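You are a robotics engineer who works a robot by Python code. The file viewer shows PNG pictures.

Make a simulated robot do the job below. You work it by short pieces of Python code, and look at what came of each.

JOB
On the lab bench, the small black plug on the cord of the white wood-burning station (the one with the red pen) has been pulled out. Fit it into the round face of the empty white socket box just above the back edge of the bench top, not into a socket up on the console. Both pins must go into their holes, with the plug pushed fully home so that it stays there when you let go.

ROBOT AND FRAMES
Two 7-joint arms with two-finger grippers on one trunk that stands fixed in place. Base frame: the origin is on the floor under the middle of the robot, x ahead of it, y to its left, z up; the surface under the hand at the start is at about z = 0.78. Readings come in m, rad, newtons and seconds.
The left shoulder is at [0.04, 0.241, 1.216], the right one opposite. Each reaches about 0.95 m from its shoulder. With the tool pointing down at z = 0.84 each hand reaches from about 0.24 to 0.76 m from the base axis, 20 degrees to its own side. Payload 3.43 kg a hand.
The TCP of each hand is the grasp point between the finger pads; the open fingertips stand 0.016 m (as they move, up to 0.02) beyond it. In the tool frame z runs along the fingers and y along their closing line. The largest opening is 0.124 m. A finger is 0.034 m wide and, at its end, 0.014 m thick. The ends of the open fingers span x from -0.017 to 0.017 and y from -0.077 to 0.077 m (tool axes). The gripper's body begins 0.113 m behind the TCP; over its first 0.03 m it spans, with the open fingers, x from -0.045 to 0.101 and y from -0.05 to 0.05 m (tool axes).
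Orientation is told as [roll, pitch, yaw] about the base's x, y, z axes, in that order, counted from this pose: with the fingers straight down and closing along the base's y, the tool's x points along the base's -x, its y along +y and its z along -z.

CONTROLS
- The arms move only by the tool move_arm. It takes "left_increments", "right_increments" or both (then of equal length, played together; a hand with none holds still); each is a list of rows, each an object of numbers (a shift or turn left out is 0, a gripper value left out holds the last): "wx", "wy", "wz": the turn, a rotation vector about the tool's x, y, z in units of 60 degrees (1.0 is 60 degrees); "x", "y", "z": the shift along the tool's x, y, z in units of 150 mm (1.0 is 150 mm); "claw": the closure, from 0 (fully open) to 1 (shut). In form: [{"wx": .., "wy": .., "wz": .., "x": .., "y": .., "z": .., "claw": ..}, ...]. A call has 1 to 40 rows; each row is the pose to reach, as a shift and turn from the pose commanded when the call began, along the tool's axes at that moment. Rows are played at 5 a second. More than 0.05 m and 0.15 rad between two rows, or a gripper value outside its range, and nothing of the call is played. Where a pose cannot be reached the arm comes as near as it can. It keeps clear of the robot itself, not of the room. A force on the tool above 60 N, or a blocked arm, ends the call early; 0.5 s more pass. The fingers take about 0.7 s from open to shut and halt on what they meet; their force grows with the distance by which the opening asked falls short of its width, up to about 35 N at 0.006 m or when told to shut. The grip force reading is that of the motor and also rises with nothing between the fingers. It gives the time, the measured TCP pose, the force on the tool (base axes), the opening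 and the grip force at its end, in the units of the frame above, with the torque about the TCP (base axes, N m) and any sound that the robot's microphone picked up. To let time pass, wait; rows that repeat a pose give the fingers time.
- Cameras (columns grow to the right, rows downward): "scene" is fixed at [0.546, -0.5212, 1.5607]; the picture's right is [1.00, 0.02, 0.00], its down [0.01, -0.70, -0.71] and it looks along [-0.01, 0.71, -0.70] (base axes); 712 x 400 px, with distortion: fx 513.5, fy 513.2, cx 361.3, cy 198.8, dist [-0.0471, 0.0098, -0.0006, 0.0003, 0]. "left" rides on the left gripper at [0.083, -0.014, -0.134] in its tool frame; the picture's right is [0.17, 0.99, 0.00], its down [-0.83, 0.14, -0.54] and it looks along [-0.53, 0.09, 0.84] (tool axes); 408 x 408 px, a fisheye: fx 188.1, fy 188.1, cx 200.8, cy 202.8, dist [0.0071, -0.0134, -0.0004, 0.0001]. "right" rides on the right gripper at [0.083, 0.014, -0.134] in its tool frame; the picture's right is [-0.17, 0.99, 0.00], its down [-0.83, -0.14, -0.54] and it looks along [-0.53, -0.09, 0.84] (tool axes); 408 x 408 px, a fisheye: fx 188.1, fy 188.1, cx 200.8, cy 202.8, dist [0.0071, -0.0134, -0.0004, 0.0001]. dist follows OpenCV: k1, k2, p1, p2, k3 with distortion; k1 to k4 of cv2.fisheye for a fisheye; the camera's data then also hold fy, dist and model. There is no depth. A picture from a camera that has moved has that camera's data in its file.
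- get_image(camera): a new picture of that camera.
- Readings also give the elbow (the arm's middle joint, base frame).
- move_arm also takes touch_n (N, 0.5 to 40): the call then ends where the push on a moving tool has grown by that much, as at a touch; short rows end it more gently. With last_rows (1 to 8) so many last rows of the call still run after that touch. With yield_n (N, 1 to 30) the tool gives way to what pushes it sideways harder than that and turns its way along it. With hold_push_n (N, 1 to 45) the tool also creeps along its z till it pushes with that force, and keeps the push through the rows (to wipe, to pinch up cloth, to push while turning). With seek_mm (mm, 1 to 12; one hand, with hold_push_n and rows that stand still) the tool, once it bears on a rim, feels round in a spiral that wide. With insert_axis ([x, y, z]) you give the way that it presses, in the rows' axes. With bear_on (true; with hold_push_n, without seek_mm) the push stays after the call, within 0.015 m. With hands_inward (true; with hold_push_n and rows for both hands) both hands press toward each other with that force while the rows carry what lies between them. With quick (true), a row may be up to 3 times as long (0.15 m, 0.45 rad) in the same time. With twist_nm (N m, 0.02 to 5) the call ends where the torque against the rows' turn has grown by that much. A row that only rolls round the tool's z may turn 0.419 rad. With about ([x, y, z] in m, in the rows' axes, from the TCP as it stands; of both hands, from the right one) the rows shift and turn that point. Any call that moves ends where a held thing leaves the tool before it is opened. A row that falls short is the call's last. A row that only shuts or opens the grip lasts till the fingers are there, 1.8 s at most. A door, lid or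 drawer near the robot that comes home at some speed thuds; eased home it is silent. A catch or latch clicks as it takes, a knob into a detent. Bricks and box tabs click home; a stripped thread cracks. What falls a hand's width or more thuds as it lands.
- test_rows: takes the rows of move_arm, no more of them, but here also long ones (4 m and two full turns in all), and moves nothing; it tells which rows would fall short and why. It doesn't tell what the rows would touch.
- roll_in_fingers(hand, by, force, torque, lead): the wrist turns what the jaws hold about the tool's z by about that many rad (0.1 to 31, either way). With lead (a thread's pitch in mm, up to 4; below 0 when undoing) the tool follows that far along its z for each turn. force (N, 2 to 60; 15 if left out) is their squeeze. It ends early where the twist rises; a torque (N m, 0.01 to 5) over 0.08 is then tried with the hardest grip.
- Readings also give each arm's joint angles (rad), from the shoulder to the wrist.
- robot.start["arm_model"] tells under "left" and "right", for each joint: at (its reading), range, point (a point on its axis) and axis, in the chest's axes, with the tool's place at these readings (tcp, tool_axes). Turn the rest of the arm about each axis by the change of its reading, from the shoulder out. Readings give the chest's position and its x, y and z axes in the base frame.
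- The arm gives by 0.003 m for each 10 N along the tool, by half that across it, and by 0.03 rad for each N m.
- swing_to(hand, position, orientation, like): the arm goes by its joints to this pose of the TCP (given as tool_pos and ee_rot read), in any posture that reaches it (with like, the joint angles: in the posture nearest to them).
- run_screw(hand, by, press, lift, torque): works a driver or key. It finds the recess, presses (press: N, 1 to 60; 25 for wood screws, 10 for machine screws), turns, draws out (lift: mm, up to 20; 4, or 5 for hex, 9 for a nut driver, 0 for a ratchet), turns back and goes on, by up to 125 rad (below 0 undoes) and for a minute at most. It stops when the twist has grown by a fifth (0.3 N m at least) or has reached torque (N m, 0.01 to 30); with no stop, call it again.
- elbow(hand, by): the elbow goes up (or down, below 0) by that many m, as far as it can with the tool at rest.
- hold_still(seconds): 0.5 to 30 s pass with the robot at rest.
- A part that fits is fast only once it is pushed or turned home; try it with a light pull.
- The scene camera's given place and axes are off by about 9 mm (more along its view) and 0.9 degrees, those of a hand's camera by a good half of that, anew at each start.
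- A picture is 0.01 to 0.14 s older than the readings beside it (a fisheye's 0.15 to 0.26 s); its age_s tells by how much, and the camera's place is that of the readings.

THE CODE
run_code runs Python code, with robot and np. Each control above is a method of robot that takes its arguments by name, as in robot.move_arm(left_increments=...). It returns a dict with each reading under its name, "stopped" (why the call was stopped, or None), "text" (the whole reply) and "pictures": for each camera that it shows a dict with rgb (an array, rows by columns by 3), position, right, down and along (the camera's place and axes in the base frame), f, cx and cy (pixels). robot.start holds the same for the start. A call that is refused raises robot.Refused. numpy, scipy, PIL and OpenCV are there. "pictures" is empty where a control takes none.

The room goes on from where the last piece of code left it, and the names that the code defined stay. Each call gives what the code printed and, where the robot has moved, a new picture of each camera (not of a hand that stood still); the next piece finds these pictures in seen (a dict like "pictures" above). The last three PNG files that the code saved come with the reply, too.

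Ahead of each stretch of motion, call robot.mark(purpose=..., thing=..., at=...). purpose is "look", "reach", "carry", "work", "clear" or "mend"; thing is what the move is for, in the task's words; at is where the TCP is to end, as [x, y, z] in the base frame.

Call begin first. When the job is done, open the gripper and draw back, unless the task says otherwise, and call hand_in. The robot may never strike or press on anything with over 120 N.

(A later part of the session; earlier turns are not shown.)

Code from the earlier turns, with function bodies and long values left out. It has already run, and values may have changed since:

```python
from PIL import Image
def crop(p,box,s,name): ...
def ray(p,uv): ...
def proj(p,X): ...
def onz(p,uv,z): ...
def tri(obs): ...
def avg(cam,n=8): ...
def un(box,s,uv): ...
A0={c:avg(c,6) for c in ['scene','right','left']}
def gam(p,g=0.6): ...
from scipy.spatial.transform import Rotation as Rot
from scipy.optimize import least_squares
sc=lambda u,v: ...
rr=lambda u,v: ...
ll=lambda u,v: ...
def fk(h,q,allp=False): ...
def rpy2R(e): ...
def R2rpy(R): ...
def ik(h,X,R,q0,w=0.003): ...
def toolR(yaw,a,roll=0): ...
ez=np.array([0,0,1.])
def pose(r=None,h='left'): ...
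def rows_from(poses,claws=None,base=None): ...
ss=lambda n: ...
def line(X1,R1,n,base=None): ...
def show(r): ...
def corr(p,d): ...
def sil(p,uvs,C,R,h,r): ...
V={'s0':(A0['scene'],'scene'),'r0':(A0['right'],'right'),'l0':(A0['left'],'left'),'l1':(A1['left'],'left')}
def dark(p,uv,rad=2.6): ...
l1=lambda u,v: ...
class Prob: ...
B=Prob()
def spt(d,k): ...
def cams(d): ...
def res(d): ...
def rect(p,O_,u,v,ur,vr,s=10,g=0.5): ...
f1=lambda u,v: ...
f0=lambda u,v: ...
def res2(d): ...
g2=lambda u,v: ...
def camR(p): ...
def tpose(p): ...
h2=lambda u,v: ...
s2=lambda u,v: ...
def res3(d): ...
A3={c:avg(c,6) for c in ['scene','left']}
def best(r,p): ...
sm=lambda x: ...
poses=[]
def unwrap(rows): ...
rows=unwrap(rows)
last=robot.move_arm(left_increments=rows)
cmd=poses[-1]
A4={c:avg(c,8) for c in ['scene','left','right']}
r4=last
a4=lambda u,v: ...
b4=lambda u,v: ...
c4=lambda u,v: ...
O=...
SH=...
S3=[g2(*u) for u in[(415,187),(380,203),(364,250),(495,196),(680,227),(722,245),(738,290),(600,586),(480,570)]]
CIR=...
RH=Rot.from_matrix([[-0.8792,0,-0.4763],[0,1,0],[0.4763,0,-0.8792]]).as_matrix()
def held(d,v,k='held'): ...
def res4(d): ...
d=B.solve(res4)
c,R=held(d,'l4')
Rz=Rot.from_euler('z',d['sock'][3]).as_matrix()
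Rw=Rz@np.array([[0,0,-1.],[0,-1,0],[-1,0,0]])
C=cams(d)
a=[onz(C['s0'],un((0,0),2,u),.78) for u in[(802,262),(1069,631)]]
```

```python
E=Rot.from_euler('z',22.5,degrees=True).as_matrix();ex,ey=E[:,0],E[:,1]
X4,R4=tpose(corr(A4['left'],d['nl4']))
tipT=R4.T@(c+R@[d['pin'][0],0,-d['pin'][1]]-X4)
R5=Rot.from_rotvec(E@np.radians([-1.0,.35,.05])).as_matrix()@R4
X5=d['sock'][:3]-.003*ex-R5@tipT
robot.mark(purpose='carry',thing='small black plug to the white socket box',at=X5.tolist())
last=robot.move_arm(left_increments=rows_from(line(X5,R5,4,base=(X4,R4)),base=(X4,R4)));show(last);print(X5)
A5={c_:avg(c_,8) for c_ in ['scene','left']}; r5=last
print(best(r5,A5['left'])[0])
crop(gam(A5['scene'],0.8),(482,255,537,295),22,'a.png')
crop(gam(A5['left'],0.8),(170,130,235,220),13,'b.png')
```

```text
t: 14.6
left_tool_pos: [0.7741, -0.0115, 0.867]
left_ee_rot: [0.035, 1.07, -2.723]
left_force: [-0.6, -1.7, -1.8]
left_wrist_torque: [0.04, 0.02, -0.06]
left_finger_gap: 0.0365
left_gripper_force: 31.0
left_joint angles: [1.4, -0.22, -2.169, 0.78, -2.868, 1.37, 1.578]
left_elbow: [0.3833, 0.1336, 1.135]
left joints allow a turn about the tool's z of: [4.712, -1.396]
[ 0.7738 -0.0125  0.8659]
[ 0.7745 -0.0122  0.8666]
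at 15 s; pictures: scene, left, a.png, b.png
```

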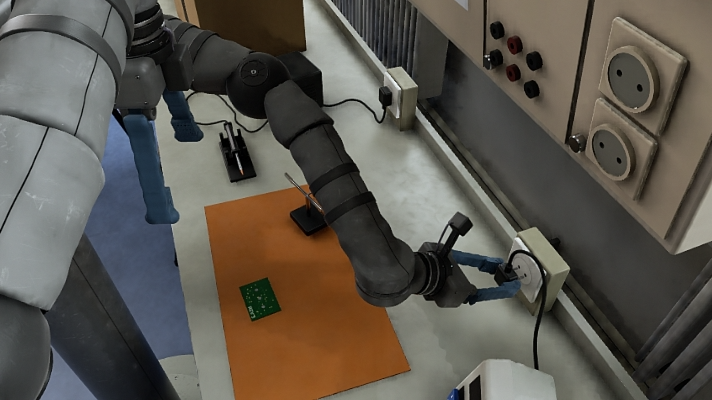

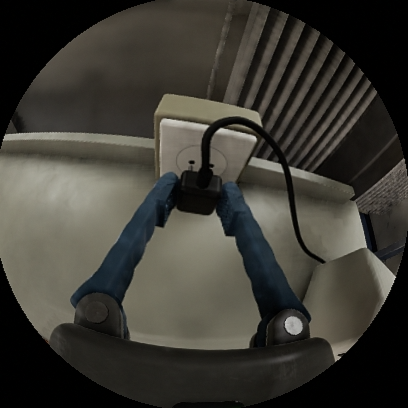

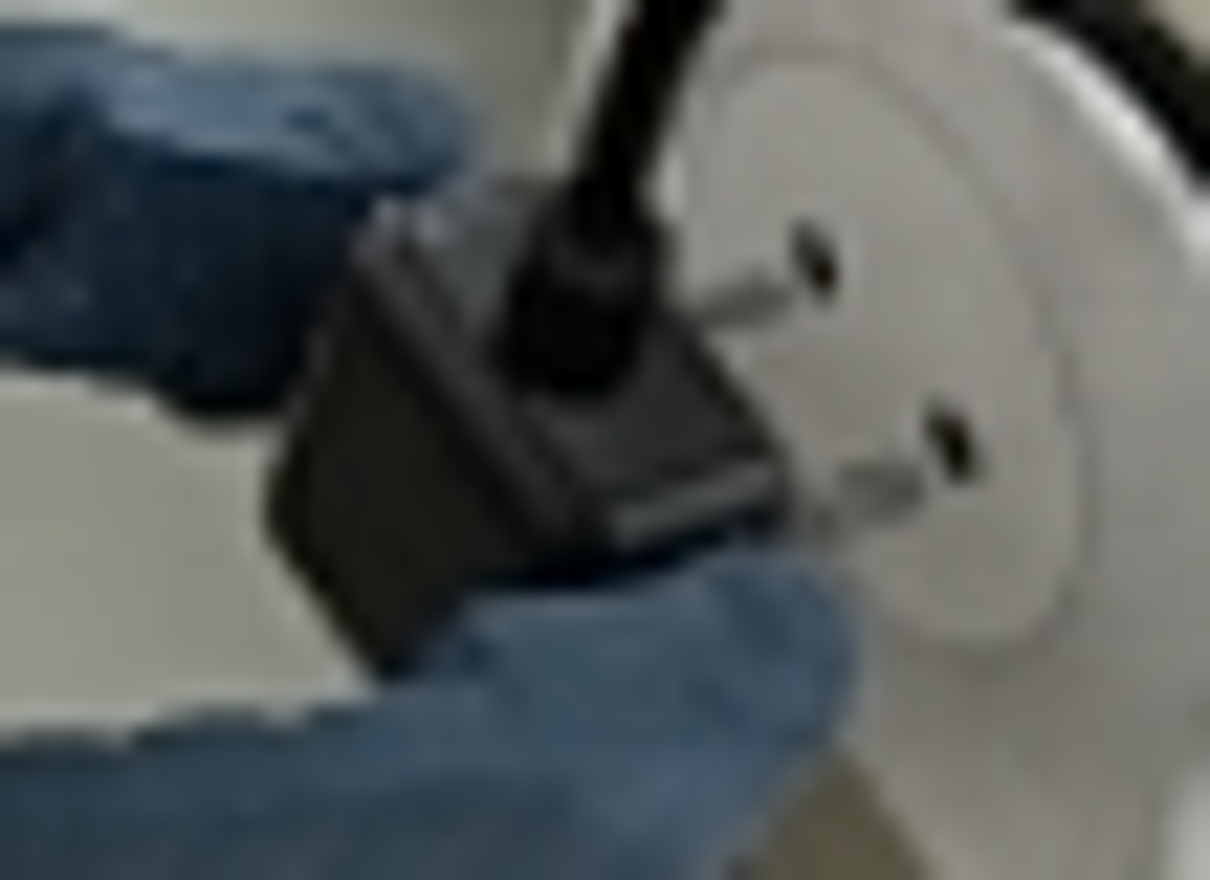

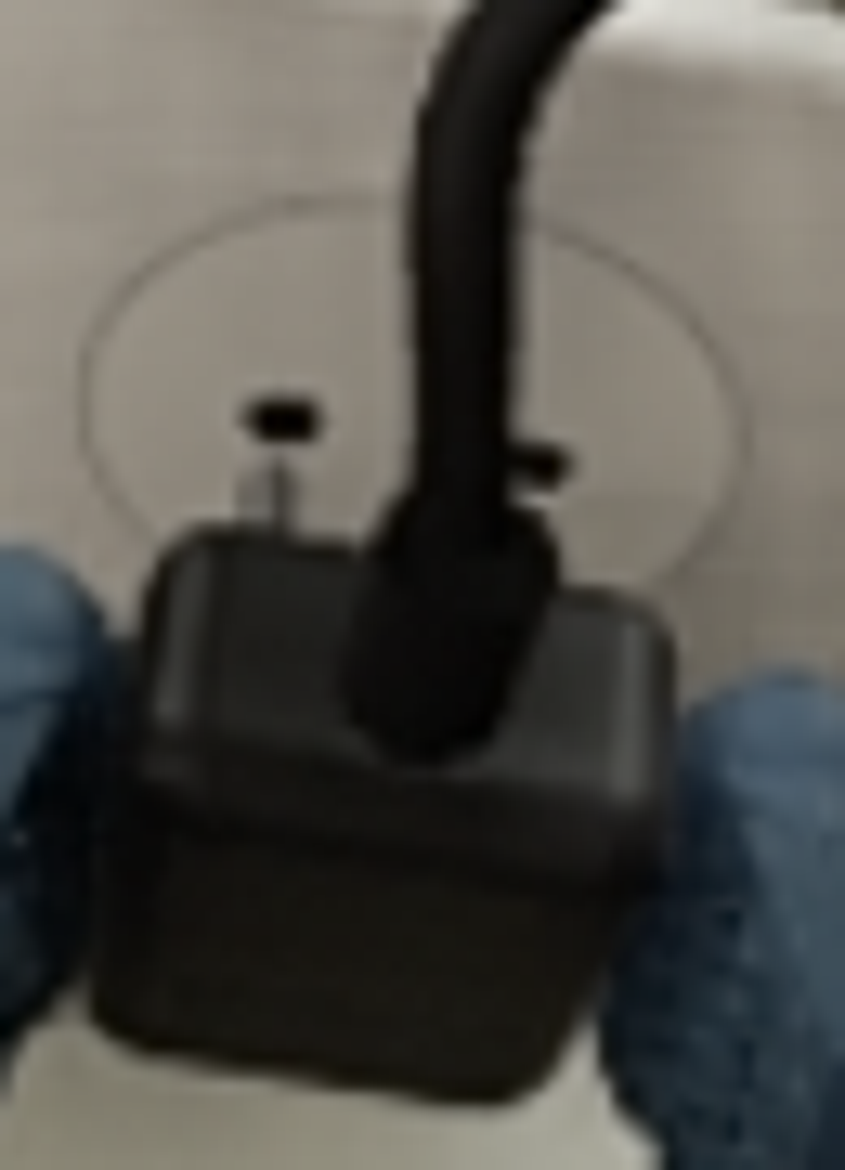

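```python
C=cams(d);l5=corr(A5['left'],d['left'])
hL,hR=spt(d,'holeL'),spt(d,'holeR')
for nm,cm,s in[('scene',C['s0'],22),('hand',l5,13)]:
    print(nm,[(proj(cm,hL+.001*e)-proj(cm,hL))*s for e in E.T])
print('hole pred',(proj(C['s0'],[hL,hR])+.5-[482,255])*22,[(dark(A['scene'],a4(*u))+.5-[482,255])*22 for A in(A0,A4) for u in[(815,262),(950,442)]])
def f(x):
    o=E@x/1000
    return np.r_[proj(C['s0'],hL+o)-proj(C['s0'],hL)-(a4(792,286)-a4(815,262)),proj(C['s0'],hR+o)-proj(C['s0'],hR)-(a4(923,476)-a4(950,442)),proj(l5,hL+o)-proj(l5,hL)-(b4(275,460)-b4(282,419))]
r=least_squares(f,[0,0,0.]);print(r.x,r.fun)
# plug shift in the scene picture between the two stops
g4=A4['scene']['f32'].mean(2);g5=A5['scene']['f32'].mean(2)
from scipy.ndimage import map_coordinates
yy,xx=np.mgrid[262:292,484:504]
r=least_squares(lambda x:(map_coordinates(g5,[yy+x[1],xx+x[0]],order=3)*x[2]-g4[yy,xx]).ravel(),[7,-1,1.]);print(r.x[:2]*22)
dd=(A5['scene']['f32']/A0['scene']['f32']).mean(2);dd/=np.median(dd[262:280,528:532])
crop(np.clip((dd-.6)*400,0,255).astype(np.uint8),(502,260,532,285),36,'a.png')
```

```text
scene [array([10.7496, -3.7711]), array([-7.1571, -9.4547]), array([ 2.8259, -7.7953])]
hand [array([ 1.5175, -9.8856]), array([-13.2319,  -2.1537]), array([ 1.6423, -8.6747])]
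hole pred [[818.5843 262.6628]
 [956.9769 444.6907]] [array([815.3264, 262.5131]), array([952.8263, 443.9724]), array([815.1409, 262.7895]), array([952.6338, 443.6459])]
[-1.5417 -0.014  -2.9866] [-0.0848  0.2343  0.0691 -0.2182  0.002  -0.0114]
[164.6027 -35.085 ]
code23:16: RuntimeWarning: divide by zero encountered in divide
  dd=(A5['scene']['f32']/A0['scene']['f32']).mean(2);dd/=np.median(dd[262:280,528:532])
code23:16: RuntimeWarning: invalid value encountered in divide
  dd=(A5['scene']['f32']/A0['scene']['f32']).mean(2);dd/=np.median(dd[262:280,528:532])
code23:17: RuntimeWarning: invalid value encountered in cast
  crop(np.clip((dd-.6)*400,0,255).astype(np.uint8),(502,260,532,285),36,'a.png')
at 15 s; pictures: a.png
```

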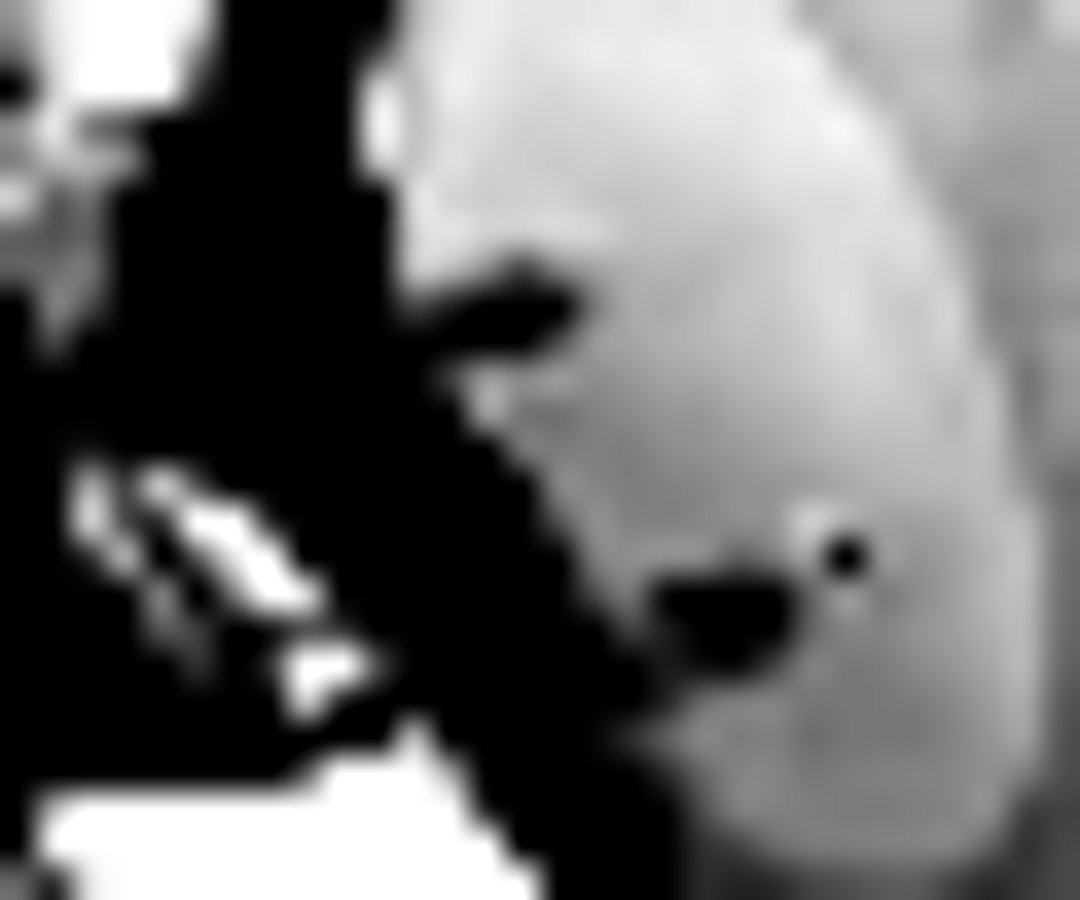

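```python
V['l5']=(A5['left'],'left');B.add('nl5',np.zeros(6),[.0012]*3+[.002]*3)
O+=[('holeL','l5',b4(282,419),.15),('holeR','l5',b4(536,466),.25)]
CIR['l5']=[b4(*u) for u in[(340,203),(220,228),(130,292),(82,400),(110,500),(690,578),(745,450),(715,345),(630,270),(550,229)]]
def res5(d):
    o=res4(d);C=cams(d);c,R=held(d,'l5');c_,R_=held(d,'l4')
    tip=lambda c,R,s:c+R@[d['pin'][0],.0095*s,-d['pin'][1]]
    o['t6']=(proj(C['s0'],tip(c,R,-1))-a4(794,286))/.4;o['t7']=(proj(C['s0'],tip(c,R,1))-a4(925,476))/.4
    o['tshift']=(proj(C['s0'],c+R@[0,0,.008])-proj(C['s0'],c_+R_@[0,0,.008])-np.array([164.6,-35.1])/22)/.1
    return o
d=B.solve(res5)
for k in ['left','sock','held','pin','nl4','nl5']:print(k,d[k],B.sd[k])
print({k:np.round(v,1).tolist() for k,v in res5(d).items() if np.abs(v).max()>1.5 or k[0]=='t' or 'l5' in k})
Rz=Rot.from_euler('z',d['sock'][3]).as_matrix();Rw=Rz@np.array([[0,0,-1.],[0,-1,0],[-1,0,0]])
for v in['l4','l5']:
    c,R=held(d,v)
    for s in(-1,1):print(v,'tip in socket',Rz.T@(c+R@[d['pin'][0],.0095*s,-d['pin'][1]]-d['sock'][:3]))
    print('needed turn',np.degrees(Rz.T@Rot.from_matrix(Rw@R.T).as_rotvec()))
print(E.T@(fk('left',r5['left_joint angles'])[0]-fk('left',r4['left_joint angles'])[0]),E.T@(tpose(A5['left'])[0]-tpose(A4['left'])[0]),E.T@(pose(r5)[0]-pose(r4)[0]),E.T@(X5-X4))
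```

```text
left [ 0.0022  0.001   0.0049  0.0101  0.0014 -0.0074] [0.0004 0.0014 0.0018 0.0034 0.0025 0.002 ]
sock [0.816  0.0049 0.8608 0.3914] [0.0017 0.0007 0.0013 0.006 ]
held [ 0.0004 -0.0002  0.0125  0.0159  0.0045  0.0132] [0.0006 0.0002 0.0021 0.0093 0.0234 0.0086]
pin [0.0002 0.0314] [0.001  0.0006]
nl4 [ 0.0006 -0.0004 -0.0002  0.0001  0.      0.0004] [0.0006 0.0007 0.0006 0.0014 0.0015 0.0015]
nl5 [-0.0009  0.0005  0.0006 -0.0004 -0.0004 -0.0004] [0.0007 0.0008 0.0007 0.0019 0.002  0.002 ]
{'plateTLs0': [-0.9, -1.5], 'plateBLs0': [-0.2, -1.6], 'boxBLs0': [-0.6, -1.5], 'plateTLl4': [0.9, -1.5], 'holeLl5': [0.7, 1.3], 'holeRl5': [-0.5, -0.4], 'f4': [-3.5, 0.0], 'f6': [-2.5, -0.4], 't1': [0.1, 0.4], 't2': [0.4, -0.2], 't3': [0.2, 0.3], 't4': [0.6, 0.2], 't5': [0.6, 0.2], 'cl5': [-0.7, -0.1, -0.7, -0.6, 0.1, 2.5, -0.0, 0.2, -0.6, -0.4], 't6': [-0.6, -0.2], 't7': [0.2, -1.1], 'tshift': [0.3, -0.1]}
l4 tip in socket [-0.0175  0.0094  0.0017]
l4 tip in socket [-0.0176 -0.0096  0.0013]
needed turn [-1.2218  0.3356  0.0513]
l5 tip in socket [-0.0023  0.0094 -0.0016]
l5 tip in socket [-0.0022 -0.0096 -0.0017]
needed turn [-0.1986  0.0361 -0.2751]
[ 0.0155 -0.0005 -0.0021] [ 0.0159 -0.0015 -0.0016] [ 0.0154 -0.0001 -0.001 ] [ 0.0148  0.0001 -0.0015]
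at 15 s; pictures: none, as the robot has not moved
```

```python
X5m,R5m=best(r5,A5['left'])
def rel(vs,R=None,**k):
    R=R5m if R is None else R
    return [dict(zip('xyz',map(float,R.T@E@np.array(v)/150)),**k) for v in vs]
robot.mark(purpose='work',thing='small black plug into the socket',at=(X5m+.021*ex+.0015*ez).tolist())
last=robot.move_arm(left_increments=rel([(x,0,1.5) for x in(0.3,1.5,3,4.5,6,8,10,12,14,16,18,20,21)]),touch_n=8);show(last)
A6={c_:avg(c_,6) for c_ in ['scene','left']}; r6=last
print(E.T@(best(r6,A6['left'])[0]-X5m))
crop(gam(A6['scene'],0.8),(482,255,537,295),22,'a.png')
crop(gam(A6['left'],0.8),(170,130,235,220),13,'b.png')
```

```text
t: 17.0
left_tool_pos: [0.7827, -0.0075, 0.8687]
left_ee_rot: [0.043, 1.072, -2.715]
left_force: [-0.7, 0.8, -0.3]
left_wrist_torque: [-0.05, 0.0, 0.01]
left_finger_gap: 0.0365
left_gripper_force: 30.4
left_joint angles: [1.389, -0.225, -2.159, 0.737, -2.861, 1.34, 1.564]
left_elbow: [0.3811, 0.136, 1.1341]
left joints allow a turn about the tool's z of: [4.712, -1.396]
stopped in row 10 (left hand): the force on the tool changed by as much as was asked; the commanded pose now lies on the row's line, as far along as the tool got
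[0.0089 0.0005 0.0023]
at 17 s; pictures: scene, left, a.png, b.png
```

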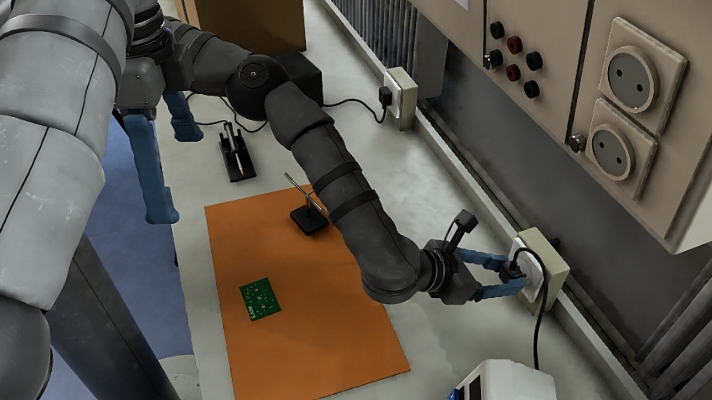

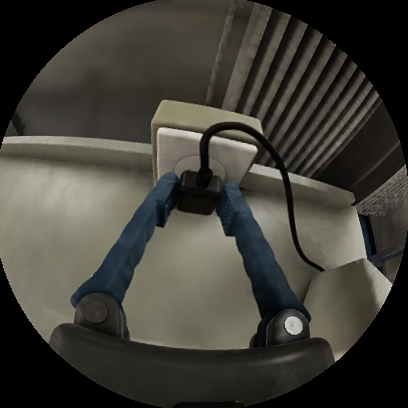

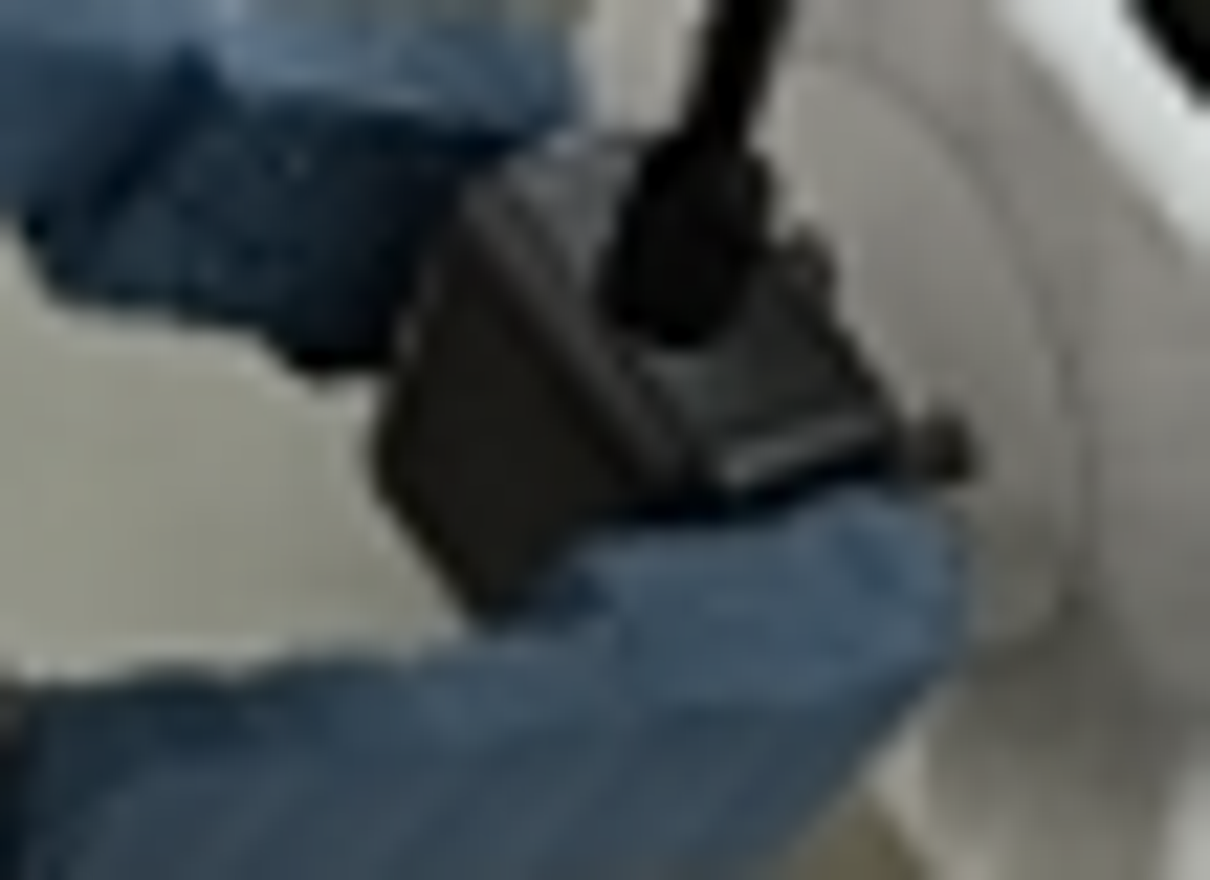

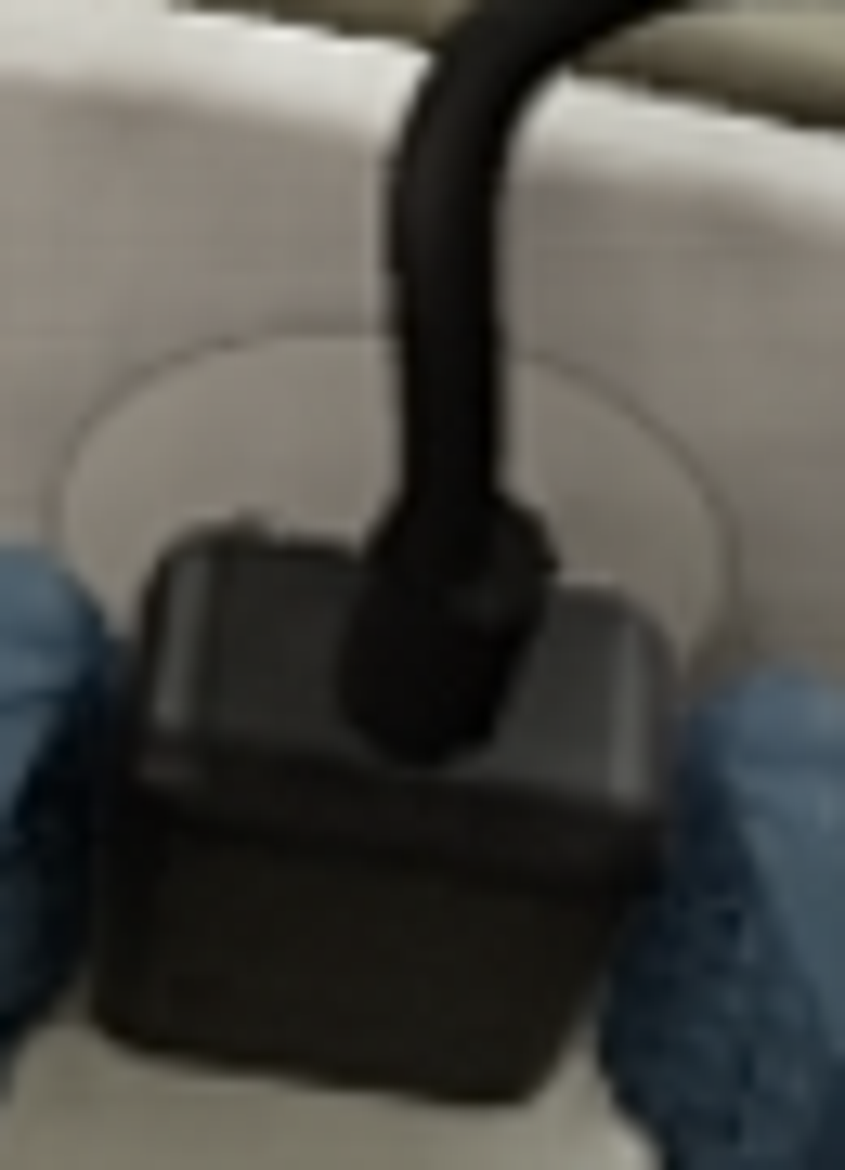

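```python
X6m,R6m=best(r6,A6['left'])
robot.mark(purpose='work',thing='small black plug into the socket',at=(X6m+.013*ex).tolist())
last=robot.move_arm(left_increments=rel([(x,0,-min(1.4,x*.15)) for x in(2,4,6,8,10,12,14,16,17.5,19,20,21,22,23)],R6m),touch_n=32);show(last)
A7={c_:avg(c_,6) for c_ in ['scene','left']}; r7=last
print(E.T@(best(r7,A7['left'])[0]-X5m),E.T@last['left_force'])
crop(gam(A7['scene'],0.7),(490,250,545,290),22,'a.png')
crop(gam(A7['left'],0.7),(160,140,240,220),13,'b.png')
```

```text
t: 20.2
left_tool_pos: [0.7934, -0.0038, 0.8683]
left_ee_rot: [0.038, 1.064, -2.713]
left_force: [-28.8, 0.8, 7.2]
left_wrist_torque: [0.04, 0.07, 0.17]
left_finger_gap: 0.0362
left_gripper_force: 29.8
left_joint angles: [1.372, -0.258, -2.185, 0.625, -2.782, 1.267, 1.543]
left_elbow: [0.3766, 0.1217, 1.1304]
left joints allow a turn about the tool's z of: [4.538, -1.396]
heard: snap
[0.0206 0.0001 0.001 ] [-26.3016  11.7604   7.2   ]
at 20 s; pictures: scene, left, a.png, b.png
```

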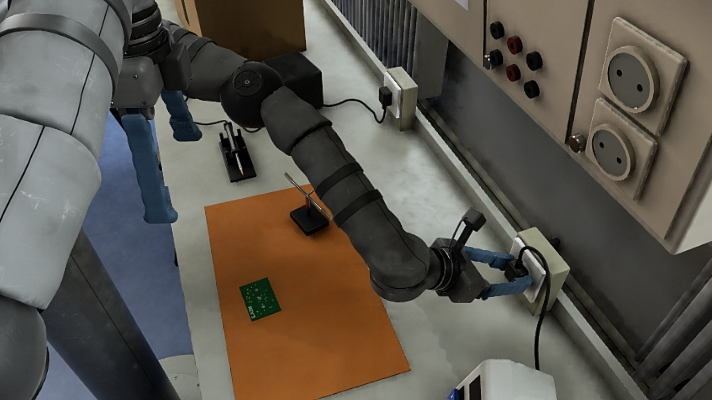

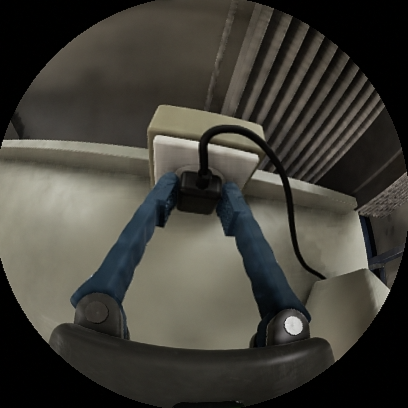

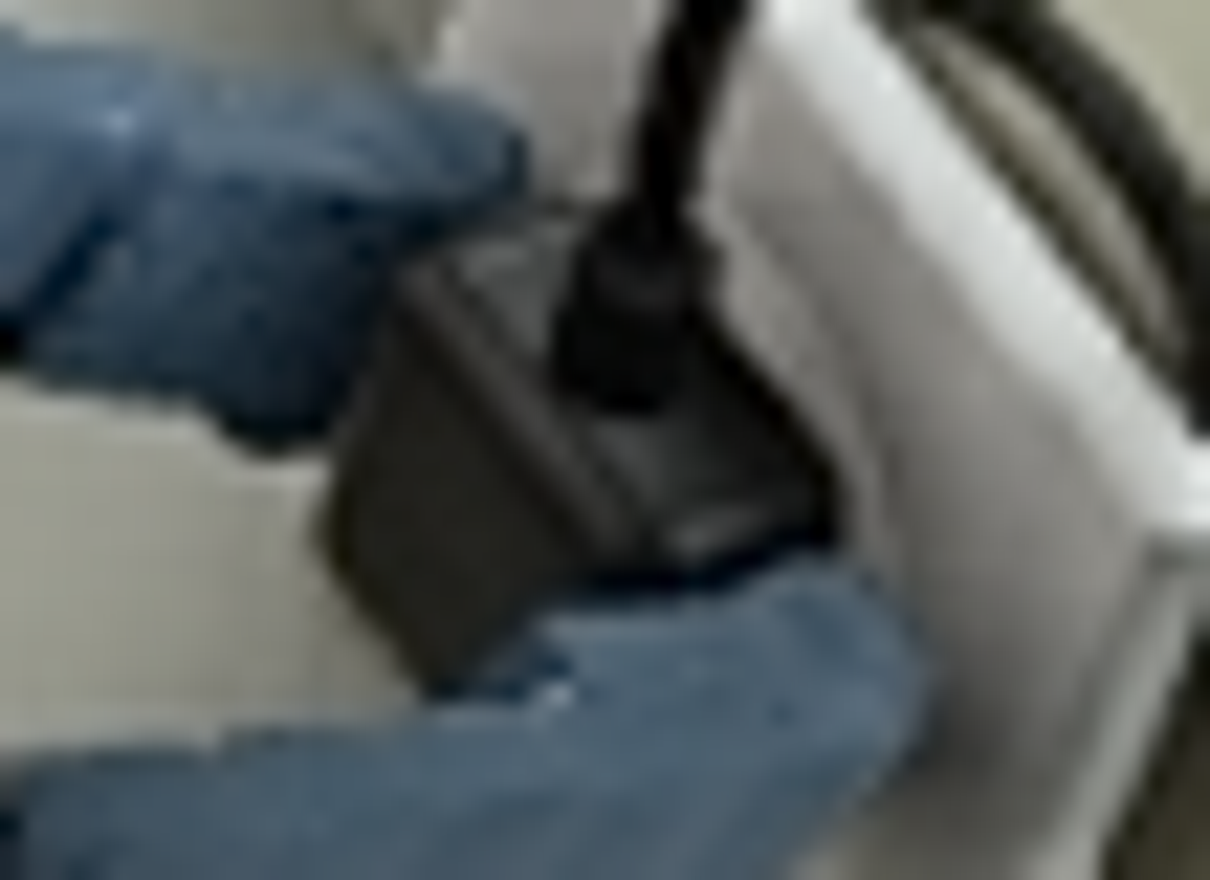

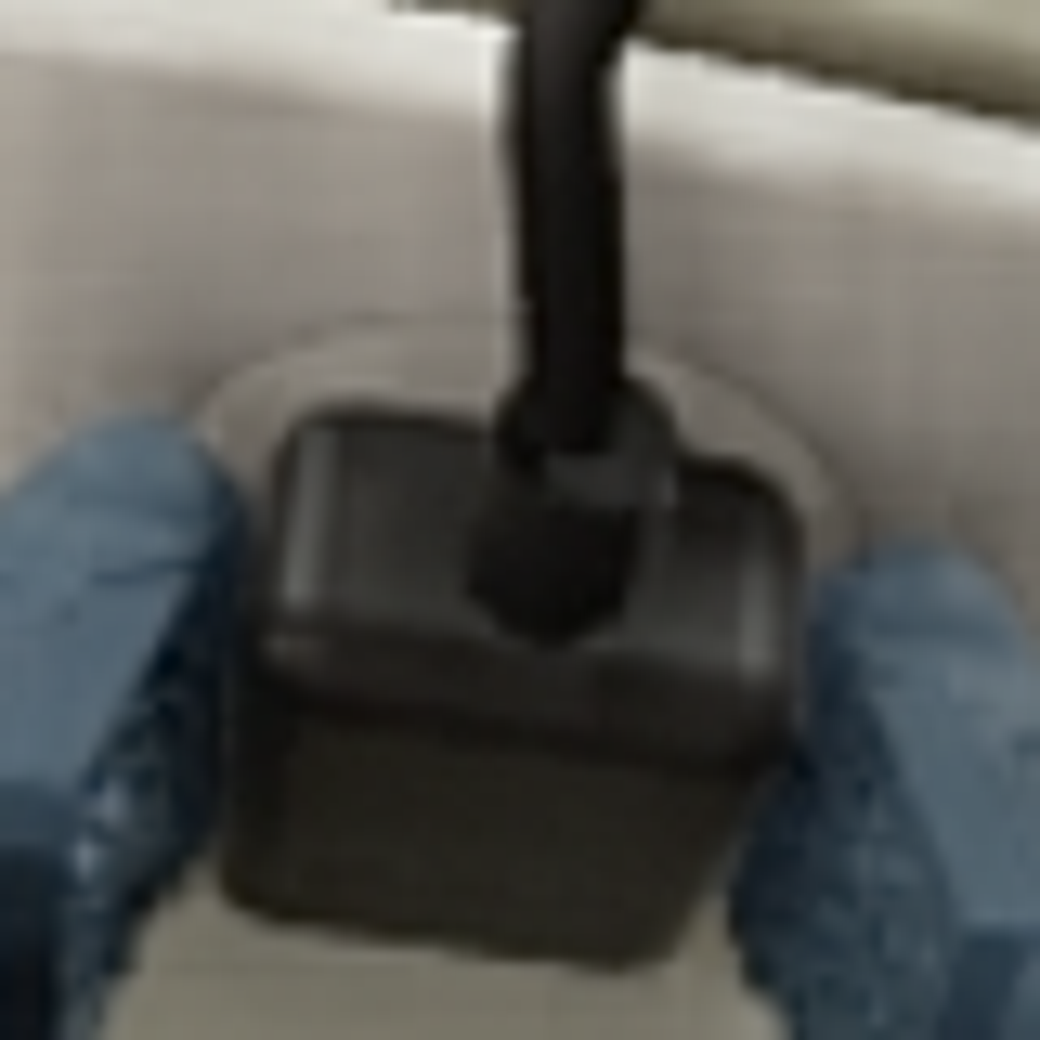

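```python
def shift(Aa,Ab,x0,box):
    ga=Aa['scene']['f32'].mean(2);gb=Ab['scene']['f32'].mean(2);yy,xx=np.mgrid[box[1]:box[3],box[0]:box[2]]
    return least_squares(lambda x:(map_coordinates(gb,[yy+x[1],xx+x[0]],order=3)*x[2]-ga[yy,xx]).ravel(),[*x0,1.],diff_step=1e-3).x[:2]
X7m,R7m=best(r7,A7['left'])
robot.mark(purpose='work',thing='small black plug, light pull to check',at=X7m.tolist())
last=robot.move_arm(left_increments=rel([(-x,0,min(1.2,x*.12)) for x in(3,7,10,11.5,12.5,12.5,12.5)],R7m));show(last)
A8={c_:avg(c_,6) for c_ in ['scene','left']}; r8=last
print(E.T@(best(r8,A8['left'])[0]-X5m),E.T@last['left_mean force'])
crop(gam(A8['scene'],0.7),(490,250,545,290),22,'a.png')
crop(gam(A8['left'],0.7),(160,140,240,220),13,'b.png')
```

```text
t: 21.6
left_tool_pos: [0.7932, -0.0035, 0.8681]
left_ee_rot: [0.043, 1.068, -2.716]
left_force: [2.3, -0.4, -1.2]
left_mean force: [1.56, -0.77, -0.8]
left_wrist_torque: [-0.05, 0.08, 0.04]
left_finger_gap: 0.0362
left_gripper_force: 29.9
left_joint angles: [1.384, -0.246, -2.19, 0.663, -2.796, 1.276, 1.56]
left_elbow: [0.3767, 0.1277, 1.1338]
left joints allow a turn about the tool's z of: [4.712, -1.396]
[0.0206 0.0004 0.001 ] [ 1.1466 -1.3084 -0.8   ]
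at 22 s; pictures: scene, a.png, b.png
```

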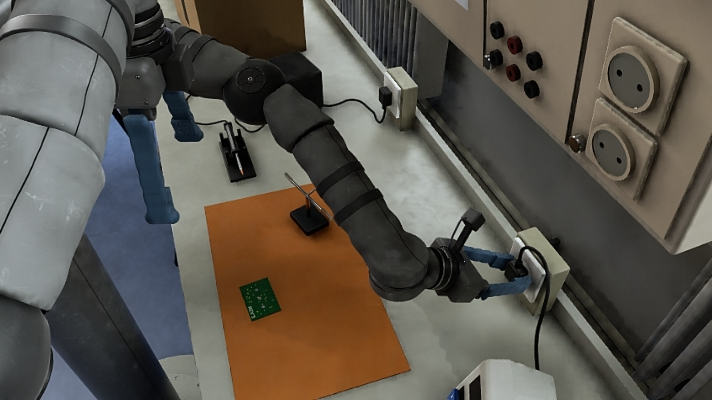

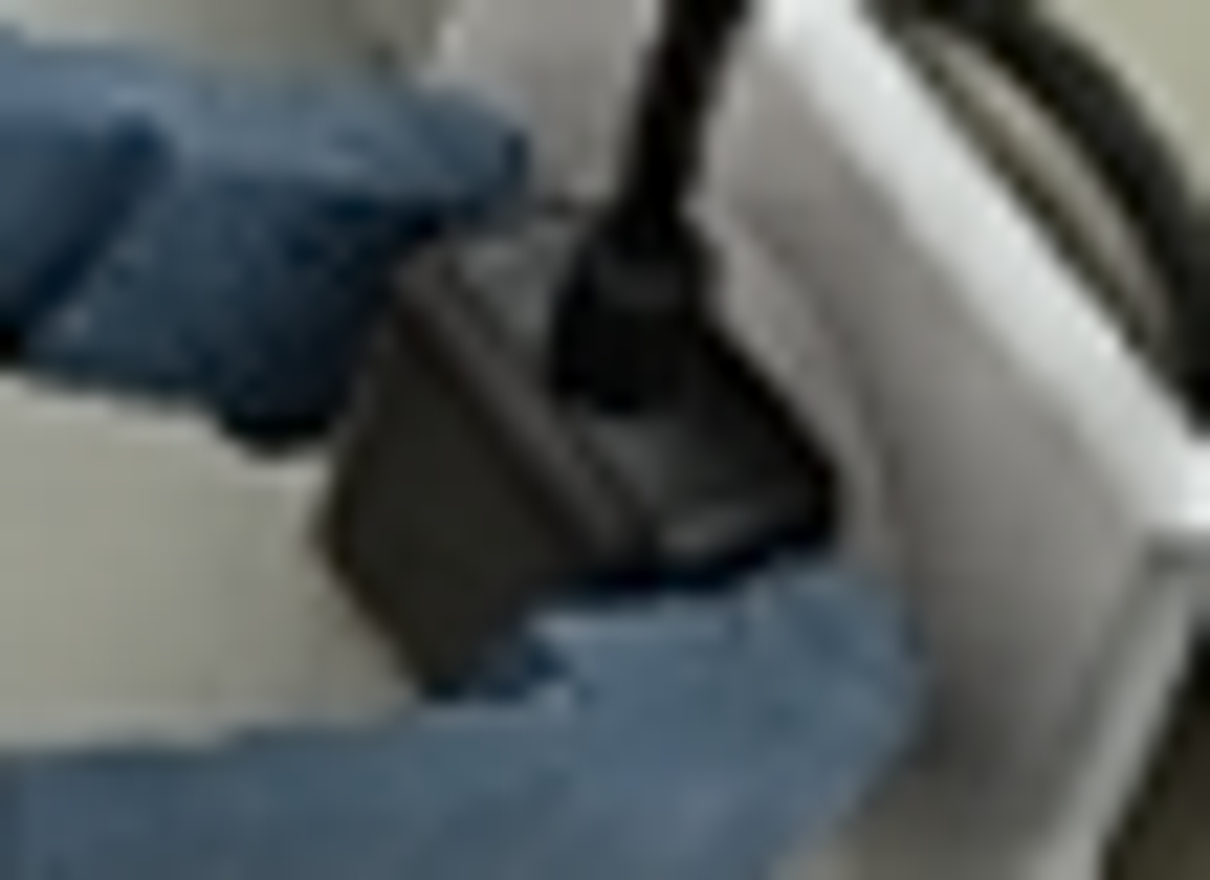

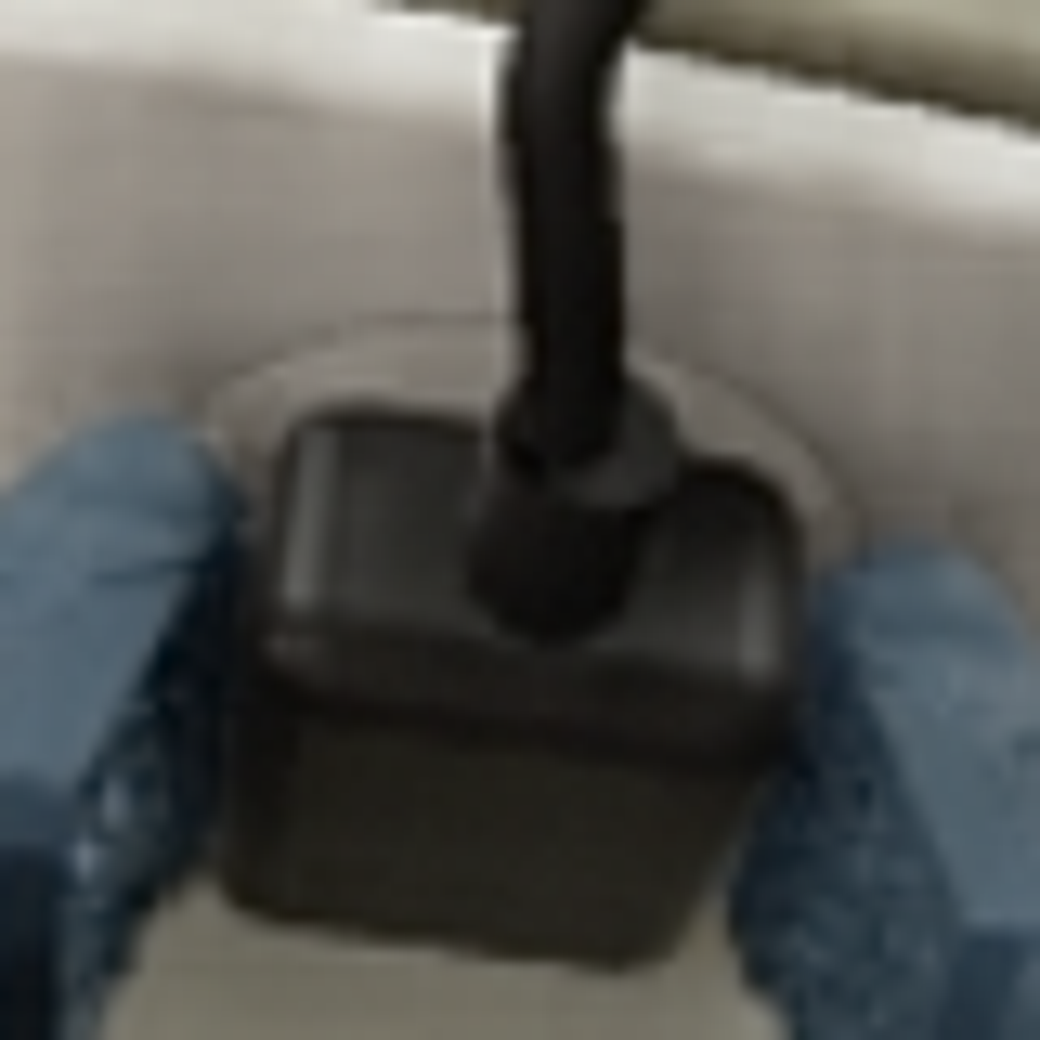

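```python
last=robot.move_arm(left_increments=rel([(-1.4,0,0)]*3,R7m));show(last)
A9={c_:avg(c_,6) for c_ in ['scene','left']}; r9=last
print(E.T@(best(r9,A9['left'])[0]-X5m),E.T@last['left_mean force'])
print('scene shift px',shift(A8,A9,[.1,.1],(503,262,528,282)))
a8=lambda u,v:un((490,250),22,(u,v));b8=lambda u,v:un((160,140),13,(u,v))
C=cams(d);sk=d['sock'][:3]
def seat(x):
    c=sk+Rz@(x[:3]/1000-[d['dim'][2],0,0]);R=Rot.from_rotvec(Rz@x[3:6]).as_matrix()@Rw
    cl=corr(A8['left'],d['left']+x[6:12])
    D=ray(cl,[b8(*u) for u in[(430,318),(310,335),(220,385),(660,350),(760,405),(830,475)]])@Rz;p=Rz.T@(cl['position']-sk);Q=p+D*(-p[0]/D[:,0])[:,None]
    return np.r_[sil(C['s0'],[a8(*u) for u in[(322,520),(335,575),(380,640),(415,690),(760,375),(810,440),(840,500)]],c,R,d['dim'][:3],d['dim'][3])/.3,
      sil(cl,[b8(*u) for u in[(330,403),(288,427),(268,490),(450,418),(720,456),(780,480),(803,540),(715,870),(680,940),(620,970),(400,943),(270,922),(226,890)]],c,R,d['dim'][:3],d['dim'][3])/.3,
      (np.linalg.norm(Q,axis=1)-d['cr'][0])/.0004,x[6:9]/.001,x[9:12]/.002,x[1:3]/.7]
r=least_squares(seat,np.zeros(12)+1e-4,x_scale='jac');print('face offset mm',r.x[:3],'tilt deg',np.degrees(r.x[3:6]),r.cost)
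```

```text
t: 22.3
left_tool_pos: [0.7932, -0.0035, 0.8681]
left_ee_rot: [0.043, 1.07, -2.718]
left_force: [4.2, -1.1, -0.4]
left_mean force: [4.67, -0.54, -1.2]
left_wrist_torque: [-0.06, 0.08, -0.07]
left_finger_gap: 0.0362
left_gripper_force: 29.7
left_joint angles: [1.384, -0.244, -2.192, 0.667, -2.8, 1.278, 1.564]
left_elbow: [0.3798, 0.1305, 1.1324]
left joints allow a turn about the tool's z of: [4.712, -1.396]
[0.0207 0.0006 0.0009] [ 4.1079 -2.286  -1.2   ]
scene shift px [-0.0261  0.0066]
face offset mm [-1.5028 -0.5637  0.2545] tilt deg [ 0.4022 -1.8283  1.4939] 5.3759272158868905
at 22 s; pictures: scene
```

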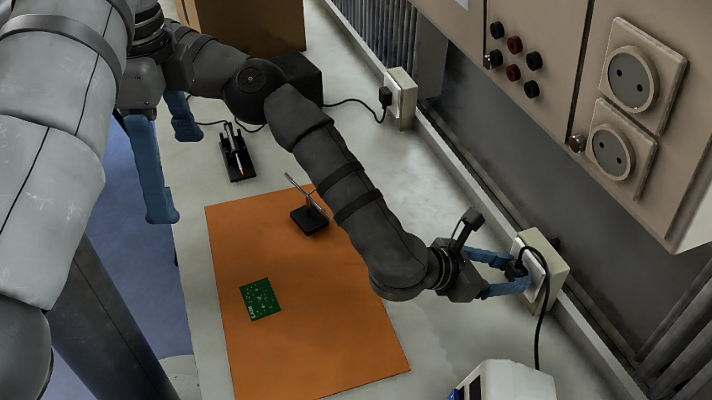

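```python
X9,R9=best(r9,A9['left'])
Xe=X9-.11*ex+.07*ez
robot.mark(purpose='clear',thing='small black plug',at=Xe.tolist())
rows=rel([(1.7,0,0)],R9,claw=.72)+rel([(1.7,0,0)],R9,claw=.52)+rel([(-110*s,0,70*s) for s in ss(8)],R9,claw=.52)
last=robot.move_arm(left_increments=rows);show(last)
A10={c_:avg(c_,8) for c_ in ['scene','left','right']}
crop(gam(A10['scene'],0.7),(490,240,555,300),16,'a.png')
crop(gam(A10['left'],0.7),(150,90,260,190),10,'b.png')
Image.fromarray(np.hstack([A0['right']['rgb'],A10['right']['rgb']])).resize((1632,816),Image.BICUBIC).save('c.png')
```

```text
t: 25.0
left_tool_pos: [0.6886, -0.046, 0.9376]
left_ee_rot: [0.043, 1.069, -2.714]
left_force: [-0.1, -0.1, 0.1]
left_wrist_torque: [-0.01, 0.0, 0.0]
left_finger_gap: 0.0595
left_gripper_force: 0.0
left_joint angles: [1.67, -0.206, -2.218, 1.265, -2.817, 1.681, 1.67]
left_elbow: [0.3939, 0.141, 1.2331]
left joints allow a turn about the tool's z of: [4.887, -1.396]
at 25 s; pictures: scene, left, a.png, b.png, c.png
```

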